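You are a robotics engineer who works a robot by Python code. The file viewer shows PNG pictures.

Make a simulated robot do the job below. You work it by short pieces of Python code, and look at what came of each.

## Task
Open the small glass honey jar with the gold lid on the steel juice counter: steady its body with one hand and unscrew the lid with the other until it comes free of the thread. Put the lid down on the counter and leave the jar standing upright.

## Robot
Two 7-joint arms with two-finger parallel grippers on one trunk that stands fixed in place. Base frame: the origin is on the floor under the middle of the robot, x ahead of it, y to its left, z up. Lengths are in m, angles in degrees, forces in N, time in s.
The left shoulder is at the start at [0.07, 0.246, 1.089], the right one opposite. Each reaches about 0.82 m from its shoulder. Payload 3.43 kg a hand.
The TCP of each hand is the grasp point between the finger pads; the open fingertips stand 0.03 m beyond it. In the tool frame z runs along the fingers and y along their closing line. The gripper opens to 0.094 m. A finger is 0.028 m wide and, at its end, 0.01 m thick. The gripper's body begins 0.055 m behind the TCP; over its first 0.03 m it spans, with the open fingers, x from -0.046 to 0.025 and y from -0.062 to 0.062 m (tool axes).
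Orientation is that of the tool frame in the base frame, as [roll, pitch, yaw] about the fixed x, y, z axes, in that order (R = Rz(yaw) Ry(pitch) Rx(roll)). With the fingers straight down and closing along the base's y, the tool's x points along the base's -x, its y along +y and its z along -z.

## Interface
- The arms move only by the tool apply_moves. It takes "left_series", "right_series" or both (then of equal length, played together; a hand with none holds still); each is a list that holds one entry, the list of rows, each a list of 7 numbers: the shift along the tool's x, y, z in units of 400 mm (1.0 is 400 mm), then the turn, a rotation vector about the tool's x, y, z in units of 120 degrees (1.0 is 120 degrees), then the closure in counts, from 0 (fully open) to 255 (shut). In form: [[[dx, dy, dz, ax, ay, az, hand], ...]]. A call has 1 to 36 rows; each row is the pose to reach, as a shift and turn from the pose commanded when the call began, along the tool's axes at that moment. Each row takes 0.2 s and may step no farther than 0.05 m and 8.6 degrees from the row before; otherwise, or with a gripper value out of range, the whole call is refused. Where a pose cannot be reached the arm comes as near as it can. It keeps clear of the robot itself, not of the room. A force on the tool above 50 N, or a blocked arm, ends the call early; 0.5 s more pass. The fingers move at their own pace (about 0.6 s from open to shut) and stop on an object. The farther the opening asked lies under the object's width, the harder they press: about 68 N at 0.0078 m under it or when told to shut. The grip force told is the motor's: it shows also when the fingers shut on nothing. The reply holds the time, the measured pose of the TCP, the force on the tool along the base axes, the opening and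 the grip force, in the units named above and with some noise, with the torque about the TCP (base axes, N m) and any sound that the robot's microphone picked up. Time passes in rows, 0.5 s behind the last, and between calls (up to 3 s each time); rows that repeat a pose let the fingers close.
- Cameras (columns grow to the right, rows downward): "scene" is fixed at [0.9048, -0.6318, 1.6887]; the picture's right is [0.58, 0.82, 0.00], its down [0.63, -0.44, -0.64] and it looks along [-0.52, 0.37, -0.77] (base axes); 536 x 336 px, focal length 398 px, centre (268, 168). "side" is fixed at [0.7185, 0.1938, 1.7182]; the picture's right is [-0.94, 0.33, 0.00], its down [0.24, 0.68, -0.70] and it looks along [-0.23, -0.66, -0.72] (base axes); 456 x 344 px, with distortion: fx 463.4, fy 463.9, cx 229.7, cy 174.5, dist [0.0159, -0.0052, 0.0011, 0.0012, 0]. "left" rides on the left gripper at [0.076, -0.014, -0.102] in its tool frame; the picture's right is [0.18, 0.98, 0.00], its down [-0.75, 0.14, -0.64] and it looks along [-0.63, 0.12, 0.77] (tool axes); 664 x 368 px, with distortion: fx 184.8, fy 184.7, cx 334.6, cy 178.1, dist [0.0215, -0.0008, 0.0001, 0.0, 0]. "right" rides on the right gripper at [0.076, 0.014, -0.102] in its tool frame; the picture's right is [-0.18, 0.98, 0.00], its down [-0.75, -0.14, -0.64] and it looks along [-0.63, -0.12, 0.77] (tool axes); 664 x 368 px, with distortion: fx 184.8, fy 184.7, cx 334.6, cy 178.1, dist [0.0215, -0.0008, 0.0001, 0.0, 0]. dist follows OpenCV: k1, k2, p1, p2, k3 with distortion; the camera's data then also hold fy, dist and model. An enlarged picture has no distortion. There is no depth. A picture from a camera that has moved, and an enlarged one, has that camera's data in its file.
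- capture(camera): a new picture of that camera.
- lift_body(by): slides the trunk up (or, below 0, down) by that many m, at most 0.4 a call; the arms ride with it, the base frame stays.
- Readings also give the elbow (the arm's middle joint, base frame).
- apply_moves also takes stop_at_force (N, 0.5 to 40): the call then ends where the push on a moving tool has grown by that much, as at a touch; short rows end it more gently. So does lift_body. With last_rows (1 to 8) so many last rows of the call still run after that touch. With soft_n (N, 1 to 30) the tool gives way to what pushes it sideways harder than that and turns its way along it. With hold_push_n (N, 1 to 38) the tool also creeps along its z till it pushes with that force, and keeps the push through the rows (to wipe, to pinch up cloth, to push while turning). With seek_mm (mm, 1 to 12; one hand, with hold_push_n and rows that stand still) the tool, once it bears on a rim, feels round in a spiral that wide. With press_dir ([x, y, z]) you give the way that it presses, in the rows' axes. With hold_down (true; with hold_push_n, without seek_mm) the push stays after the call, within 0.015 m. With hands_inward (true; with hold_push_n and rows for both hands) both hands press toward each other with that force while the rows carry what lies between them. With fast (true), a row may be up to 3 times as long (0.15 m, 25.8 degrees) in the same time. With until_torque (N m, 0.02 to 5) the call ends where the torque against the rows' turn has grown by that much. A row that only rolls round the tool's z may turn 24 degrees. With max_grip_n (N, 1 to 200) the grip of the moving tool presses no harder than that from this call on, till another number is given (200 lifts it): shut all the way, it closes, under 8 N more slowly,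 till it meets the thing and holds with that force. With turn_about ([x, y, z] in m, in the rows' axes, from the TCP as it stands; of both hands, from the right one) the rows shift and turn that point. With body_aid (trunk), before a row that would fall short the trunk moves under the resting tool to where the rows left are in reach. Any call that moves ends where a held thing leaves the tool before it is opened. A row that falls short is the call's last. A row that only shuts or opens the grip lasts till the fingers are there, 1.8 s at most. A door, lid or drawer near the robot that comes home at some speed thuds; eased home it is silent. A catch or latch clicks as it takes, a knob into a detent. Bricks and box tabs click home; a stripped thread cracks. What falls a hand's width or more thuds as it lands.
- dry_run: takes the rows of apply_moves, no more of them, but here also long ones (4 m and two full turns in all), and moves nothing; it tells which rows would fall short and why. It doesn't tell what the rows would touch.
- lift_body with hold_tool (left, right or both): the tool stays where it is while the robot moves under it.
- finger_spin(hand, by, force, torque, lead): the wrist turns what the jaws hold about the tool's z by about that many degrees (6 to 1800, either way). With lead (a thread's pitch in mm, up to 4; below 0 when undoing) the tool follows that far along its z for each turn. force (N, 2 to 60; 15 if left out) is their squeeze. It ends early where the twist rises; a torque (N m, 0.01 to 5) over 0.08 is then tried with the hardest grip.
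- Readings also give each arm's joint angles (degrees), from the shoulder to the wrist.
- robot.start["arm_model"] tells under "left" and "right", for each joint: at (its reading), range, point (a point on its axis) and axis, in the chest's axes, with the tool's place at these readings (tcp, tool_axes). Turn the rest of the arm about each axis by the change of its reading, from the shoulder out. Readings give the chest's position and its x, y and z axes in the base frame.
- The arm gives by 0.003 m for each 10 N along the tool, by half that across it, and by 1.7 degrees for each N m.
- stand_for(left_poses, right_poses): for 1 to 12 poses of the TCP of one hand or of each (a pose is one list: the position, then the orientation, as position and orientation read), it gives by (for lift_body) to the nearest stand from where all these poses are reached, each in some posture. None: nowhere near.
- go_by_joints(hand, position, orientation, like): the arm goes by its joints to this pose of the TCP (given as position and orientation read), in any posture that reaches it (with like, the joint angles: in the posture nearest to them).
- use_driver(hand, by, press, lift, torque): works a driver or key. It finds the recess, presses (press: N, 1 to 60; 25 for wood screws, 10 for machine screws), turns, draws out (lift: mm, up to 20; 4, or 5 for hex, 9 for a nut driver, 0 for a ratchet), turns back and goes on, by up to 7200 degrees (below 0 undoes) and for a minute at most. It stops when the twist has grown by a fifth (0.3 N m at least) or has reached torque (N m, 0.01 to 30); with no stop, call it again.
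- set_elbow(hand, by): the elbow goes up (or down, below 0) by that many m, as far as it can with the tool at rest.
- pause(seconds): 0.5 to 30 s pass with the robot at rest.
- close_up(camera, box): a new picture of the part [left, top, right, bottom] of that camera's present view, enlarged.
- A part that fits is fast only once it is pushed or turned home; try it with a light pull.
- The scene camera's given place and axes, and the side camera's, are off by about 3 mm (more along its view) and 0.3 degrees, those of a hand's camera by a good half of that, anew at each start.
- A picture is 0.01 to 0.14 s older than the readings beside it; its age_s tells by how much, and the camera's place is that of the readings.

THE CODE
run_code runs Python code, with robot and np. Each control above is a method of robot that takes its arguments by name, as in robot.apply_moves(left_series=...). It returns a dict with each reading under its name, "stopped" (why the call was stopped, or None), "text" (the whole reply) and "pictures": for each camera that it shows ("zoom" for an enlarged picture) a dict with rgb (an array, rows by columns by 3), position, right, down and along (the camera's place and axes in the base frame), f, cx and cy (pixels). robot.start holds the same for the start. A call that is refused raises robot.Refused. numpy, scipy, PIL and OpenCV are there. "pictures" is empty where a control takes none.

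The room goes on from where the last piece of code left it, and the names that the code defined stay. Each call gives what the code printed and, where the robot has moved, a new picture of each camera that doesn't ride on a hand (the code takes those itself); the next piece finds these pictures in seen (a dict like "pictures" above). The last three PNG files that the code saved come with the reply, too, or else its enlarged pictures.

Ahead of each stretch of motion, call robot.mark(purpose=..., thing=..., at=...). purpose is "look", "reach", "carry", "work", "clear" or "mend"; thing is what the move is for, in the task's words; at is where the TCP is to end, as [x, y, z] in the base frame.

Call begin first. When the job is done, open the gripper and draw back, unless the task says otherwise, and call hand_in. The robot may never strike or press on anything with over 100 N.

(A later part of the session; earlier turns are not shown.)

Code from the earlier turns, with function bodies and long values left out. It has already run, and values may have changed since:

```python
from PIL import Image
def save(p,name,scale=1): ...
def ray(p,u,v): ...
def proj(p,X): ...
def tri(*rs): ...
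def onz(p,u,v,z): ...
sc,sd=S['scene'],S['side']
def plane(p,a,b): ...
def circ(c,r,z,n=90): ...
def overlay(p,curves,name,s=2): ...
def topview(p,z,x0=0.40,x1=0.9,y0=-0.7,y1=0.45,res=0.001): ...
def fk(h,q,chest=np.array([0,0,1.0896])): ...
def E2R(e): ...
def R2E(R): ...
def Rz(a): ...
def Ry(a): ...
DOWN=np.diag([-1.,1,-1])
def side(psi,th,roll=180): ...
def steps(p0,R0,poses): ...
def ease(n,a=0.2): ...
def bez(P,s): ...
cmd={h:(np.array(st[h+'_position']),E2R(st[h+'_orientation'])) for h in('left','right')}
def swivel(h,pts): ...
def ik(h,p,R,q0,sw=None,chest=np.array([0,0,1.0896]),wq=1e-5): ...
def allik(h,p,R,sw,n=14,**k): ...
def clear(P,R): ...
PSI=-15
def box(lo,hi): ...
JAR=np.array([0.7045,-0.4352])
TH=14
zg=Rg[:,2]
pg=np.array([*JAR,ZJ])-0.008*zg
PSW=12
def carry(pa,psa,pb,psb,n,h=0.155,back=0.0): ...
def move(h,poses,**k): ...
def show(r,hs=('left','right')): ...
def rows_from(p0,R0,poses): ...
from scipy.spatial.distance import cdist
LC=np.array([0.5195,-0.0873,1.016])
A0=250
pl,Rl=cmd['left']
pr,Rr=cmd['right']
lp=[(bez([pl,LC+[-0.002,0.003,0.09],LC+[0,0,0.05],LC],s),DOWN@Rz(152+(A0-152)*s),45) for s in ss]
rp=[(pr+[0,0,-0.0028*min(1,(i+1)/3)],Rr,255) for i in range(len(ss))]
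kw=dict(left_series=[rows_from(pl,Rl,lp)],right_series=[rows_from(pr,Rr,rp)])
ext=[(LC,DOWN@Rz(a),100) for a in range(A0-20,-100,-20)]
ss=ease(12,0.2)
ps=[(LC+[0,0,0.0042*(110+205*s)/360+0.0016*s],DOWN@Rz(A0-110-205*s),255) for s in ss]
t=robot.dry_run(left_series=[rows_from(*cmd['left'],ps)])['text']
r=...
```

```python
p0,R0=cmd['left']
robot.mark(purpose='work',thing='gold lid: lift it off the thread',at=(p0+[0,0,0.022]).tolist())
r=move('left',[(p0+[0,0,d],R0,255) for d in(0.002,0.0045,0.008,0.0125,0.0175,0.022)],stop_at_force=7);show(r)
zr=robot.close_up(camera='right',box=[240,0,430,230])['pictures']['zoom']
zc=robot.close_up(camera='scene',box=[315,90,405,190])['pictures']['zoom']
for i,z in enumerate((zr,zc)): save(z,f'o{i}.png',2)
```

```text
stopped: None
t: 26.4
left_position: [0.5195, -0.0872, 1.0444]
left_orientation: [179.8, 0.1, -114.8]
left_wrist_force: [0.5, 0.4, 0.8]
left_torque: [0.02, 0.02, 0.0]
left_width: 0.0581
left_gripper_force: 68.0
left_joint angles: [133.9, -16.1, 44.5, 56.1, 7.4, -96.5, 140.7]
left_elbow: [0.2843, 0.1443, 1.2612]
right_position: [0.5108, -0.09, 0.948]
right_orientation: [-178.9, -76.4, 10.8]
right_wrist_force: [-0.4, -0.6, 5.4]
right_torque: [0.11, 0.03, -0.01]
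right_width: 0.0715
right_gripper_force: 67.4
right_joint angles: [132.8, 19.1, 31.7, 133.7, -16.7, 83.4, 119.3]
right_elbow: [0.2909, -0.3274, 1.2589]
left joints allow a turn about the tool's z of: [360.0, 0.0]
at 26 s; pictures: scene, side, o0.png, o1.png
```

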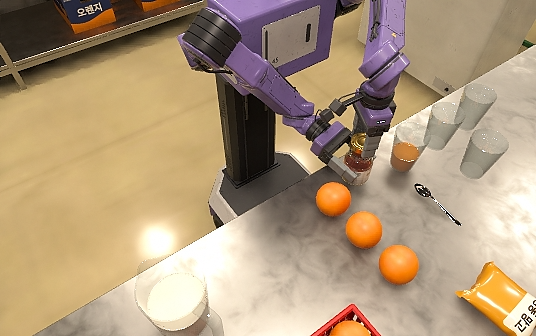

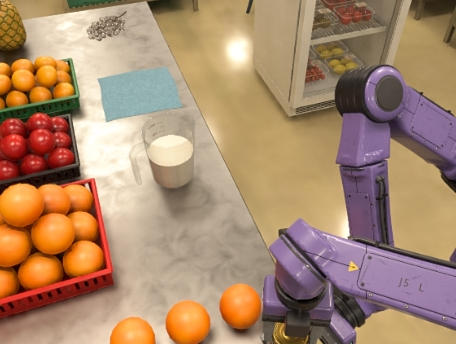

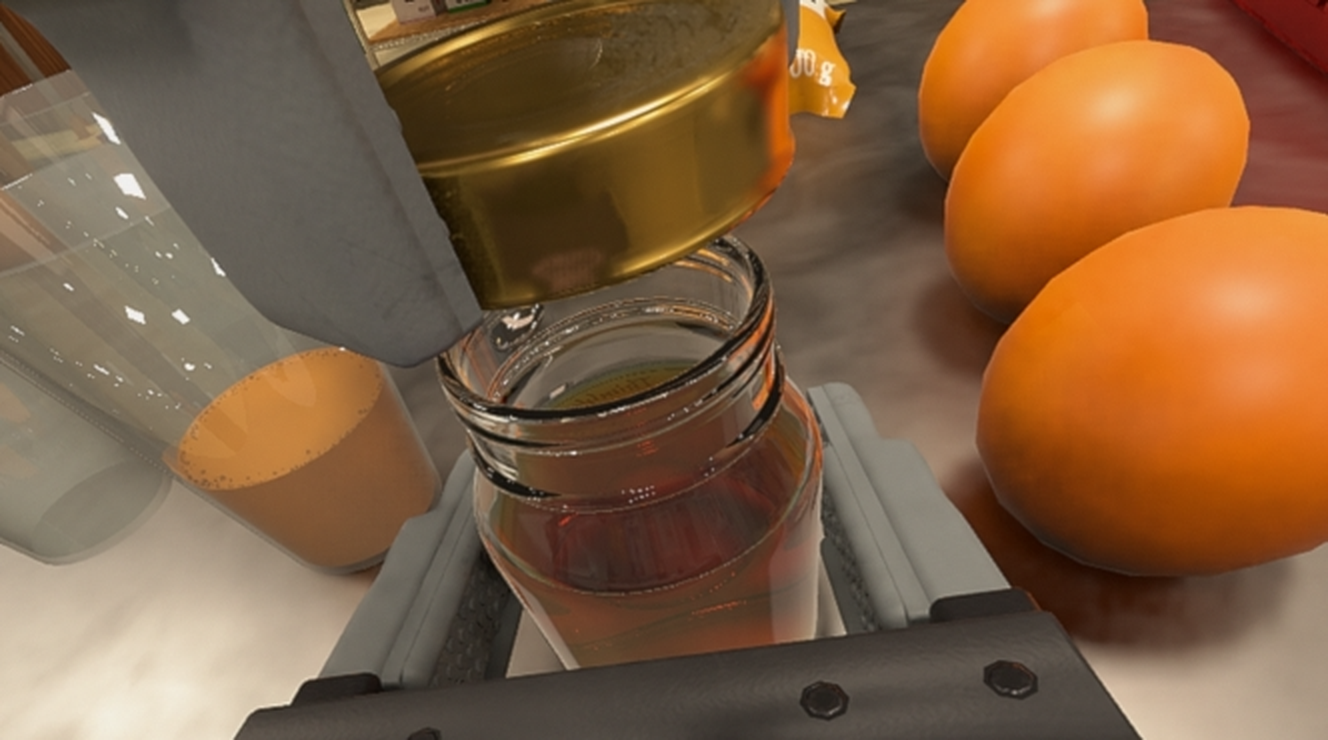

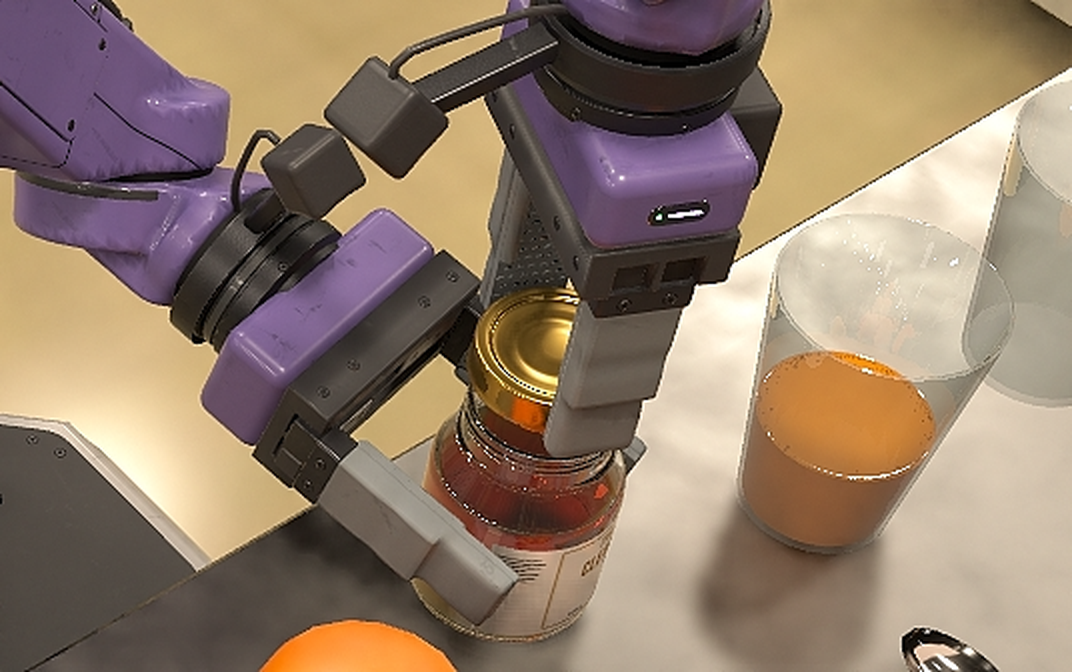

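```python
from scipy.interpolate import PchipInterpolator
N=26
pl,Rl=cmd['left'];pr,Rr=cmd['right']
pa=pg+[0,0,0.004];h=0.138
ss=ease(N,0.28)
rp=[(bez([pr,pr+[0,0,h],(pa+pr)/2+[-0.04,0,h*.8],pa+[-0.02,0,h*.9],pa],s),side(PSW+(PSI-PSW)*(3*s*s-2*s**3),TH),255) for s in ss]
LP=np.array([0.53,-0.083,0.942])
f=PchipInterpolator([0,2,5,8,11,15,20,24,26],[pl,pl+[0,0.004,0.012],[0.519,-0.066,1.10],[0.519,-0.052,1.122],[0.52,-0.054,1.118],[0.524,-0.072,1.078],[0.529,-0.082,1.0],[0.53,-0.083,0.951],LP])
lp=[(f(i+1),Rl,255) for i in range(N)]
def dense(w,lid=False):
    def bx(lo,hi): 
        g=[np.linspace(a,b,max(2,int((b-a)/0.008)+1)) for a,b in zip(lo,hi)];return np.stack(np.meshgrid(*g),-1).reshape(-1,3)
    P=[bx([-.016,w/2,-.055],[.016,w/2+.016,.03]),bx([-.016,-w/2-.016,-.055],[.016,-w/2,.03]),bx([-.025,-.052,-.1],[.025,.052,-.055]),bx([-.046,-.02,-.1],[-.02,.02,-.055]),bx([.066,-.032,-.13],[.102,.032,-.093]),bx([-.05,-.05,-.24],[.05,.05,-.14])]
    if lid:P.append(circ([0,0],.029,.031,24))
    return np.vstack(P)
DL,DR=dense(.058,True),dense(.0715)
def cyl(G,c,r,zt): return np.min(np.hypot(np.maximum(np.hypot(G[:,0]-c[0],G[:,1]-c[1])-r,0),np.maximum(G[:,2]-zt,0)))
OR=np.array([[x,-.201,.938] for x in(.559,.659,.759)])
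for i,(a,b) in enumerate(zip(lp,rp)):
    jc=b[0]+0.008*b[1][:,2]
    GR=np.vstack([b[0]+DR@b[1].T,circ(jc,.028,jc[2]+.053,24),circ(jc,.036,jc[2]-.042,24),circ(jc,.036,jc[2]+.02,24),circ(jc,.015,jc[2]-.042,8)]);GL=a[0]+DL@a[1].T
    print(i+1,'hands',round(cdist(GL,GR).min(),3),'R-orange',round(cdist(GR,OR).min()-.037,3),'L-orange',round(cdist(GL,OR).min()-.037,3),'L-glass',round(cyl(GL,(.558,.038),.042,1.04),3))
print(steps(pl,Rl,lp),steps(pr,Rr,rp))
kw=dict(left_series=[rows_from(pl,Rl,lp)],right_series=[rows_from(pr,Rr,rp)])
print(robot.dry_run(**kw)['text'])
```

```text
1 hands 0.019 R-orange 0.03 L-orange 0.077 L-glass 0.059
2 hands 0.021 R-orange 0.03 L-orange 0.084 L-glass 0.056
3 hands 0.025 R-orange 0.029 L-orange 0.097 L-glass 0.052
4 hands 0.03 R-orange 0.028 L-orange 0.115 L-glass 0.048
5 hands 0.03 R-orange 0.027 L-orange 0.13 L-glass 0.05
6 hands 0.026 R-orange 0.027 L-orange 0.141 L-glass 0.052
7 hands 0.021 R-orange 0.026 L-orange 0.151 L-glass 0.056
8 hands 0.027 R-orange 0.021 L-orange 0.156 L-glass 0.058
9 hands 0.041 R-orange 0.022 L-orange 0.155 L-glass 0.057
10 hands 0.043 R-orange 0.028 L-orange 0.153 L-glass 0.056
11 hands 0.044 R-orange 0.033 L-orange 0.151 L-glass 0.055
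12 hands 0.05 R-orange 0.036 L-orange 0.145 L-glass 0.052
13 hands 0.061 R-orange 0.044 L-orange 0.134 L-glass 0.048
14 hands 0.077 R-orange 0.06 L-orange 0.121 L-glass 0.045
15 hands 0.086 R-orange 0.073 L-orange 0.109 L-glass 0.045
16 hands 0.096 R-orange 0.088 L-orange 0.097 L-glass 0.046
17 hands 0.108 R-orange 0.099 L-orange 0.084 L-glass 0.049
18 hands 0.119 R-orange 0.1 L-orange 0.072 L-glass 0.05
19 hands 0.128 R-orange 0.103 L-orange 0.061 L-glass 0.044
20 hands 0.134 R-orange 0.105 L-orange 0.054 L-glass 0.036
21 hands 0.137 R-orange 0.106 L-orange 0.05 L-glass 0.033
22 hands 0.139 R-orange 0.105 L-orange 0.048 L-glass 0.034
23 hands 0.139 R-orange 0.104 L-orange 0.048 L-glass 0.034
24 hands 0.14 R-orange 0.103 L-orange 0.048 L-glass 0.034
25 hands 0.14 R-orange 0.102 L-orange 0.048 L-glass 0.034
26 hands 0.139 R-orange 0.102 L-orange 0.048 L-glass 0.034
(np.float64(0.018685714776941587), np.float64(0.0)) (np.float64(0.030820642560251986), np.float64(2.1552300906960706))
every row is in reach
at 26 s; pictures: scene, side
```

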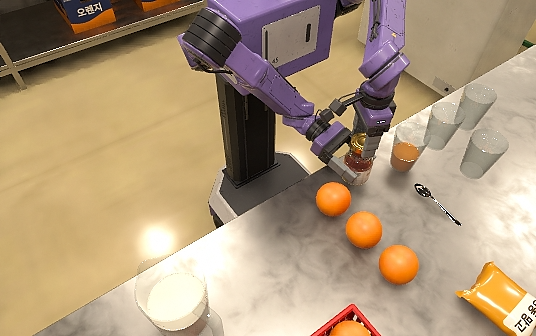

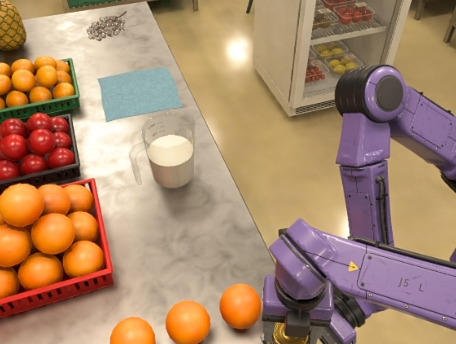

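```python
robot.mark(purpose='carry',thing='gold lid to the counter, and the honey jar back to its place',at=[0.53,-0.083,0.935])
r=robot.apply_moves(**kw);show(r)
assert not r['stopped']
cmd['left']=lp[-1][:2];cmd['right']=rp[-1][:2]
zc=robot.close_up(camera='scene',box=[305,100,435,215])['pictures']['zoom']
zs_=robot.close_up(camera='side',box=[100,170,210,270])['pictures']['zoom']
for i,z in enumerate((zc,zs_)): save(z,f'o{i}.png',2)
```

```text
stopped: None
t: 32.6
left_position: [0.5309, -0.0838, 0.9423]
left_orientation: [179.7, 0.1, -114.8]
left_wrist_force: [0.6, -0.8, 0.2]
left_torque: [-0.03, 0.01, -0.03]
left_width: 0.0581
left_gripper_force: 68.0
left_joint angles: [126.0, -17.0, 40.3, 61.3, -1.9, -81.0, 135.5]
left_elbow: [0.303, 0.1426, 1.2316]
right_position: [0.6974, -0.4331, 0.9504]
right_orientation: [-179.4, -75.8, -15.9]
right_wrist_force: [0.6, -0.6, -5.0]
right_torque: [0.01, 0.05, -0.02]
right_width: 0.0715
right_gripper_force: 68.3
right_joint angles: [126.4, 47.6, 21.4, 91.8, -10.4, 45.0, 121.4]
right_elbow: [0.251, -0.4522, 1.1873]
left joints allow a turn about the tool's z of: [360.0, -10.0]
right joints allow a turn about the tool's z of: [120.0, -210.0]
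at 33 s; pictures: scene, side, o0.png, o1.png
```

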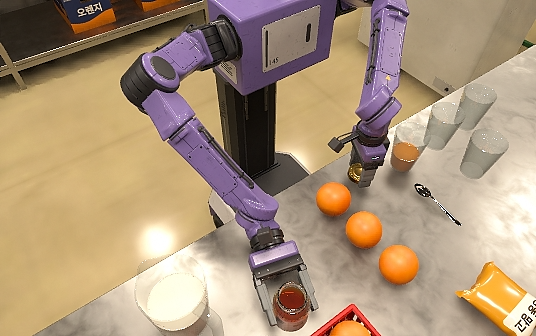

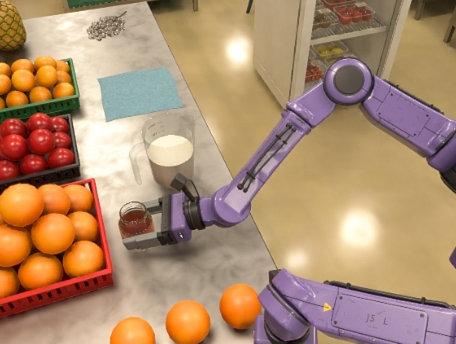

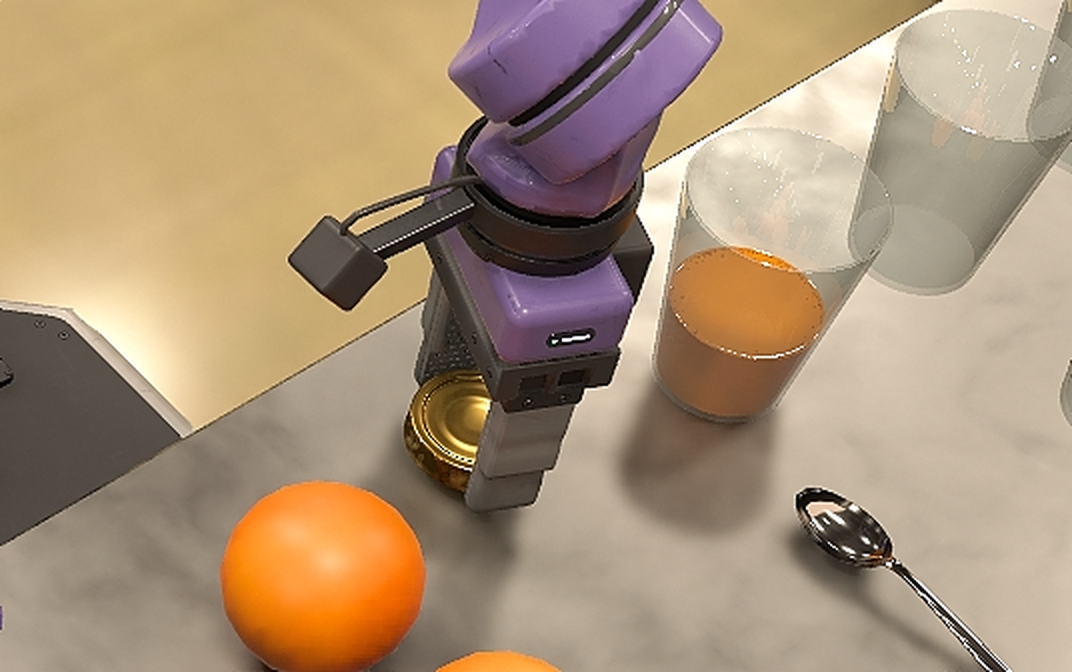

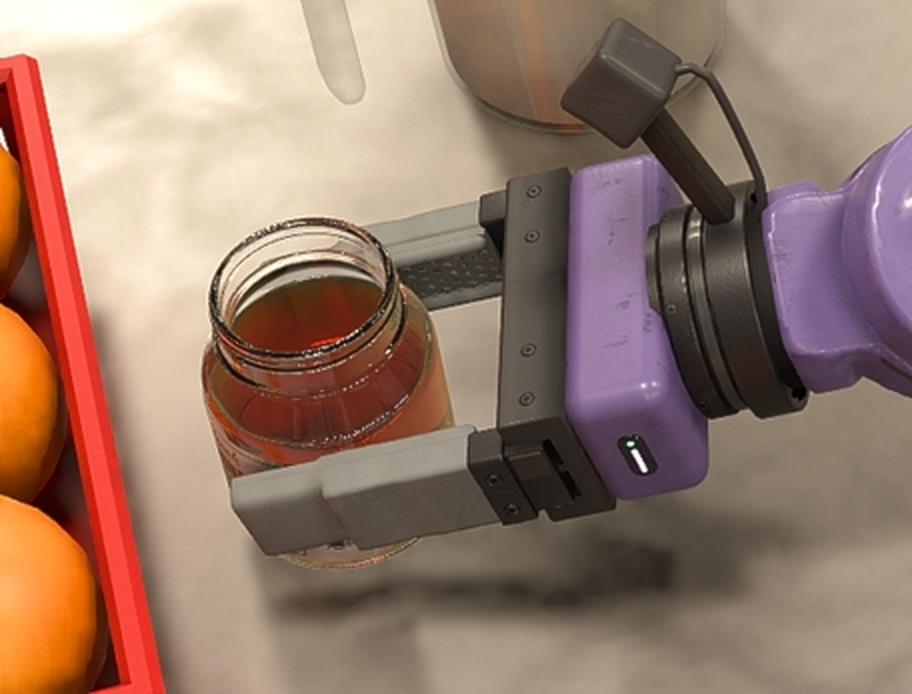

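```python
p0,R0=cmd['left']
robot.mark(purpose='carry',thing='gold lid',at=[0.53,-0.083,0.934])
r=move('left',[(p0-[0,0,d],R0,255) for d in(0.0025,0.0048,0.0065,0.008,0.0095,0.011,0.0125,0.014)],stop_at_force=3);show(r)
```

```text
stopped: stopped in row 8 (left hand): the force on the tool changed by as much as was asked; the commanded pose now lies on the row's line, as far along as the tool got
t: 35.0
left_position: [0.5306, -0.0833, 0.9318]
left_orientation: [179.7, 0.1, -114.8]
left_wrist_force: [0.2, -0.4, 0.3]
left_torque: [0.01, -0.01, 0.01]
left_width: 0.0581
left_gripper_force: 68.0
left_joint angles: [124.0, -15.7, 42.3, 61.8, -5.9, -80.5, 137.0]
left_elbow: [0.311, 0.1513, 1.2229]
right_position: [0.6974, -0.4331, 0.9503]
right_orientation: [-179.4, -75.8, -15.9]
right_wrist_force: [-0.9, 0.2, -4.1]
right_torque: [0.03, 0.05, 0.01]
right_width: 0.0715
right_gripper_force: 67.9
right_joint angles: [126.5, 47.6, 21.4, 91.9, -10.3, 44.9, 121.4]
right_elbow: [0.251, -0.4522, 1.1873]
left joints allow a turn about the tool's z of: [350.0, -20.0]
stopped in row 8 (left hand): the force on the tool changed by as much as was asked; the commanded pose now lies on the row's line, as far along as the tool got
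at 35 s; pictures: scene, side
```

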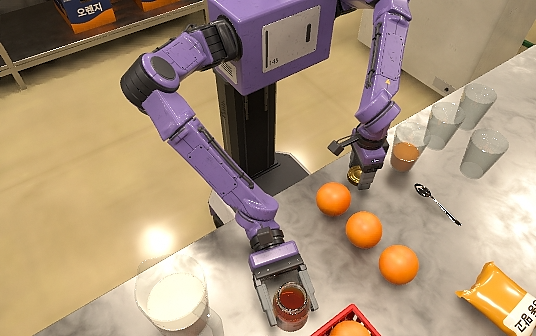

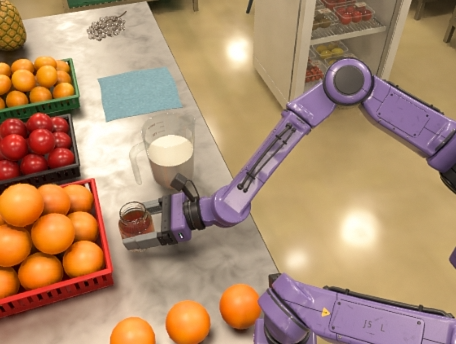

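```python
pl,Rl=cmd['left'];pr,Rr=cmd['right']
lt=np.array([0.49,-0.045,1.13])
lp=[(pl,Rl,45)]*3+[(bez([pl,pl+[0,0,0.09],pl+[0,0,0.16],lt],s),Rl,45) for s in ease(9,0.3)]
rp=[(pr-[0,0,0.0043*min(1,(i+1)/3)],Rr,255) for i in range(len(lp))]
kw=dict(left_series=[rows_from(pl,Rl,lp)],right_series=[rows_from(pr,Rr,rp)])
print(steps(pl,Rl,lp),min(cyl(a[0]+dense(.078)@a[1].T,(.558,.038),.042,1.04) for a in lp))
t=robot.dry_run(**kw)['text'];print(t)
if t.startswith('every'):
    robot.mark(purpose='clear',thing='gold lid',at=lt.tolist())
    r=robot.apply_moves(**kw);show(r)
    assert not r['stopped']
    cmd['left']=lp[-1][:2];cmd['right']=rp[-1][:2]
```

```text
(np.float64(0.03582939168407066), np.float64(0.0)) 0.03392807530069549
every row is in reach
stopped: None
t: 37.9
left_position: [0.489, -0.0453, 1.1298]
left_orientation: [179.8, 0.1, -114.8]
left_wrist_force: [0.0, 0.4, -0.2]
left_torque: [-0.01, -0.02, -0.01]
left_width: 0.0772
left_gripper_force: 0.1
left_joint angles: [144.2, -5.6, 50.4, 65.1, 9.6, -105.3, 145.8]
left_elbow: [0.253, 0.1922, 1.3103]
right_position: [0.6969, -0.433, 0.9481]
right_orientation: [-179.4, -76.2, -16.0]
right_wrist_force: [0.5, 0.0, -1.8]
right_torque: [0.02, -0.07, -0.01]
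right_width: 0.0715
right_gripper_force: 67.9
right_joint angles: [125.5, 47.7, 21.7, 91.6, -11.4, 45.5, 121.9]
right_elbow: [0.254, -0.4528, 1.1856]
left joints allow a turn about the tool's z of: [360.0, -40.0]
right joints allow a turn about the tool's z of: [120.0, -210.0]
at 38 s; pictures: scene, side
```

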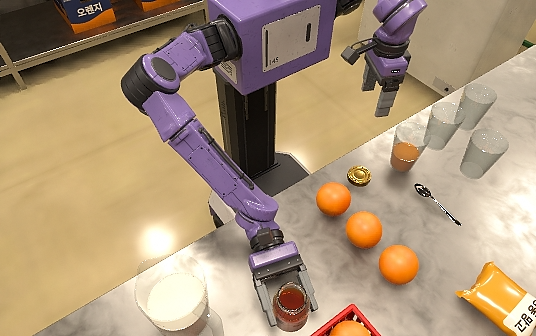

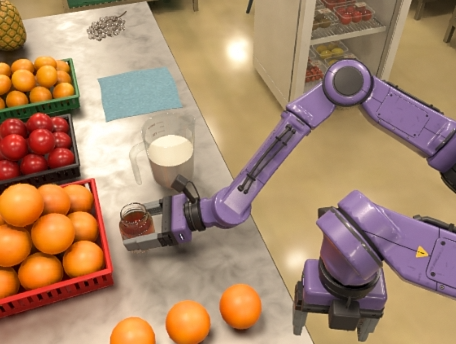

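```python
pr,Rr=cmd['right']
rt=np.array([0.565,-0.39,1.02])
rp=[(pr,Rr,0)]*3+[(bez([pr,pr-0.075*zg,pr-0.11*zg+[0,0,0.015],rt],s),Rr,0) for s in ease(9,0.3)]
print(np.array([clear(p,R) for p,R,_ in rp]).min(0))
t=robot.dry_run(right_series=[rows_from(pr,Rr,rp)])['text'];print(t)
if t.startswith('every'):
    robot.mark(purpose='clear',thing='honey jar',at=rt.tolist())
    r=move('right',rp);show(r)
    a=robot.close_up(camera='scene',box=[305,130,435,215])['pictures']['zoom'];save(a,'o0.png',2)
    b=robot.close_up(camera='side',box=[100,190,175,265])['pictures']['zoom'];overlay(b,[circ(JAR,.026,.997),circ(JAR,.035,.905)],'o1.png')
    c=robot.capture(camera='scene')['pictures']['scene']
    Image.fromarray(np.vstack([sc['rgb'],c['rgb']])).resize((804,1008)).save('o2.png')
```

```text
[0.0113 0.0633]
every row is in reach
stopped: None
t: 40.9
left_position: [0.4887, -0.0452, 1.1296]
left_orientation: [179.7, 0.1, -114.8]
left_wrist_force: [0.4, -0.3, 0.3]
left_torque: [0.02, -0.02, 0.0]
left_width: 0.0772
left_gripper_force: 0.0
left_joint angles: [144.1, -5.7, 50.4, 64.8, 9.9, -105.7, 146.0]
left_elbow: [0.253, 0.1956, 1.3071]
right_position: [0.5644, -0.3902, 1.0201]
right_orientation: [-179.2, -76.0, -16.1]
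right_wrist_force: [0.3, -0.1, -0.4]
right_torque: [0.01, -0.01, -0.02]
right_width: 0.0935
right_gripper_force: 0.0
right_joint angles: [166.2, 56.9, -1.3, 127.8, -6.4, 58.7, 104.6]
right_elbow: [0.1353, -0.4881, 1.2377]
right joints allow a turn about the tool's z of: [100.0, -160.0]
at 41 s; pictures: scene, side, o0.png, o1.png, o2.png
```

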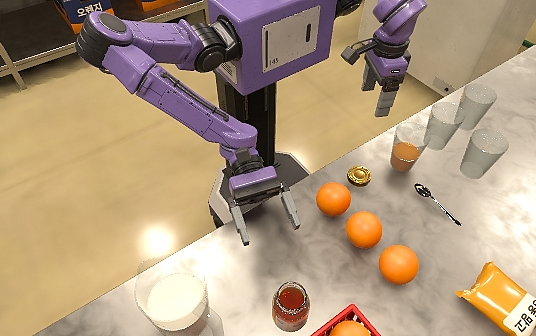

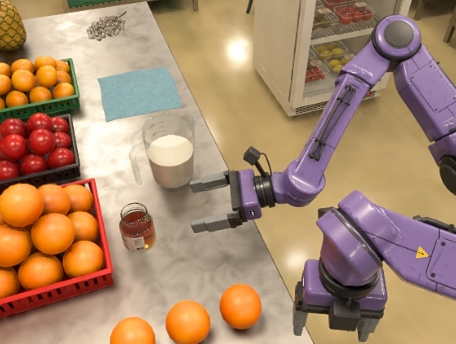

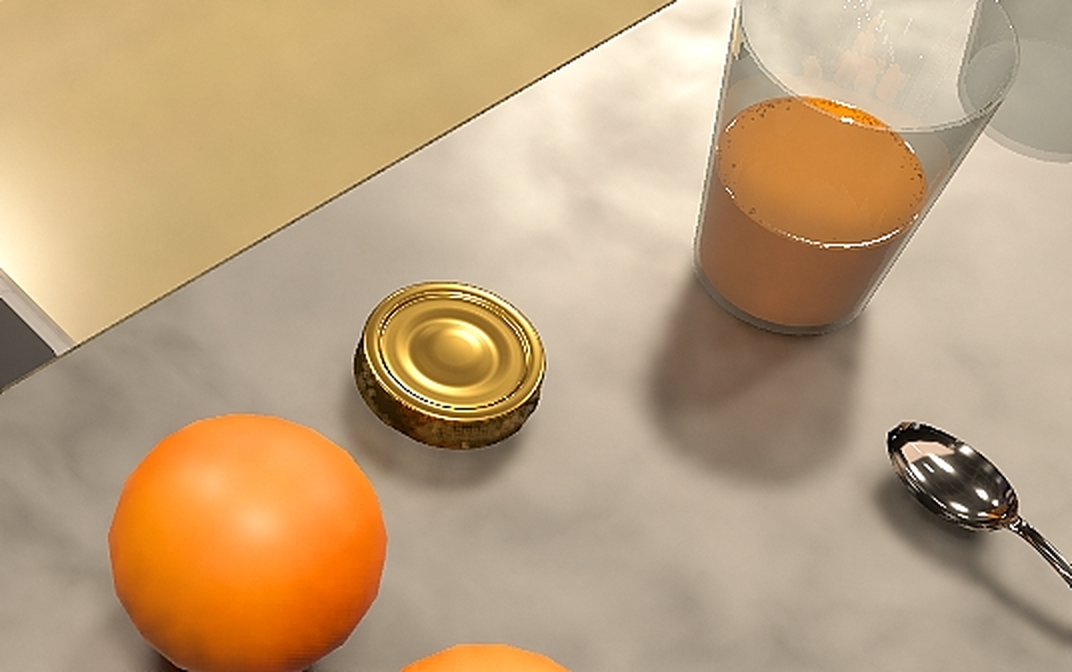

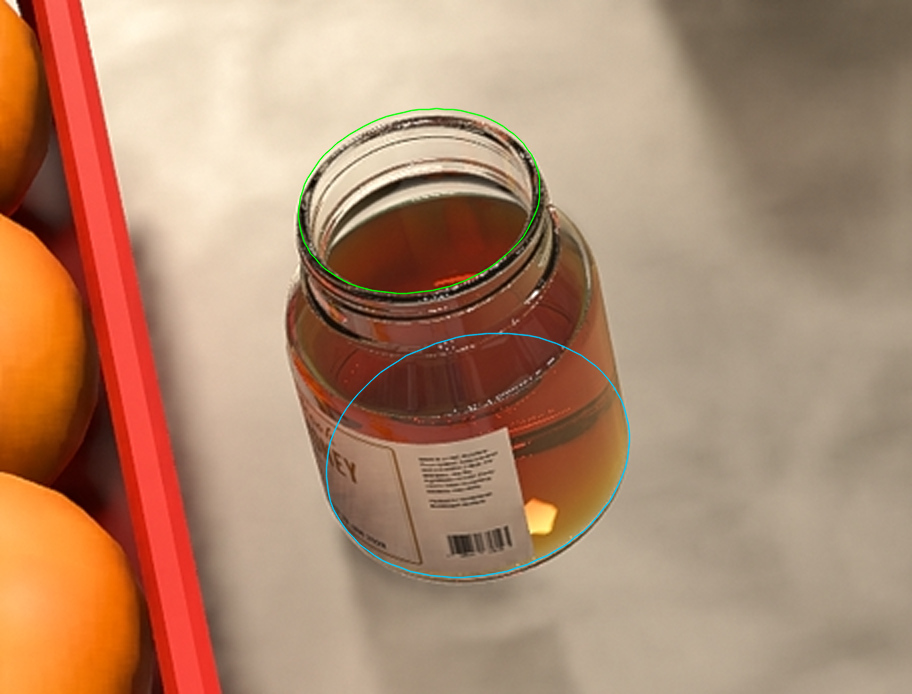

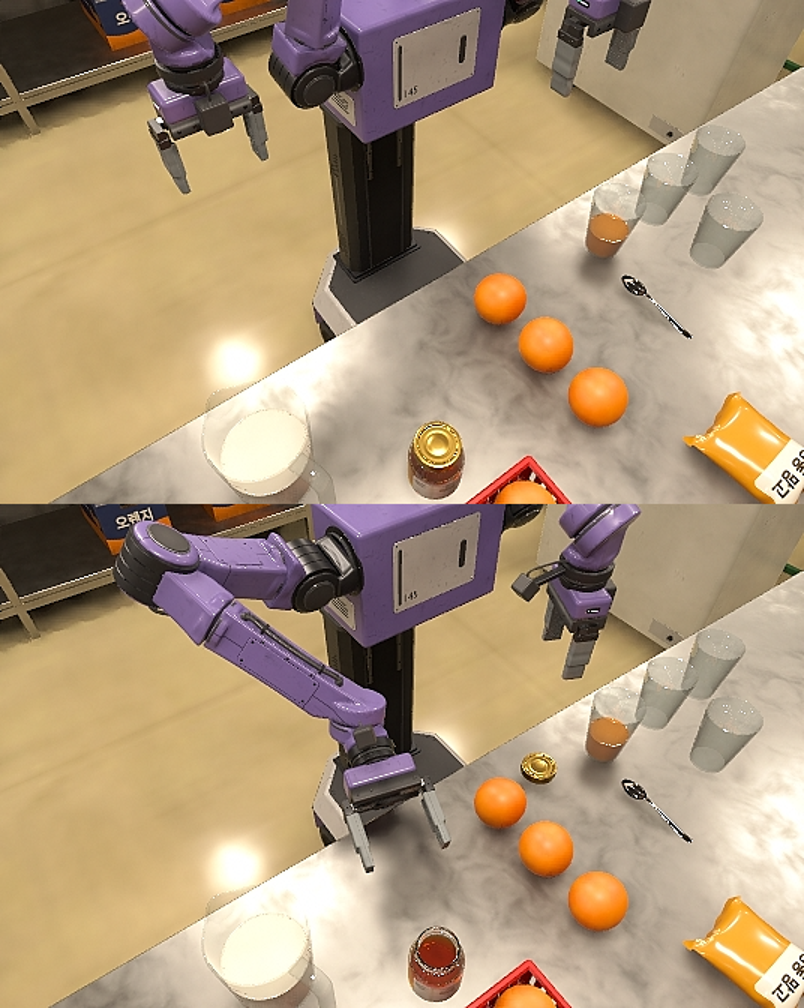

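Request:
hand_in()

```text
Handed in.
```

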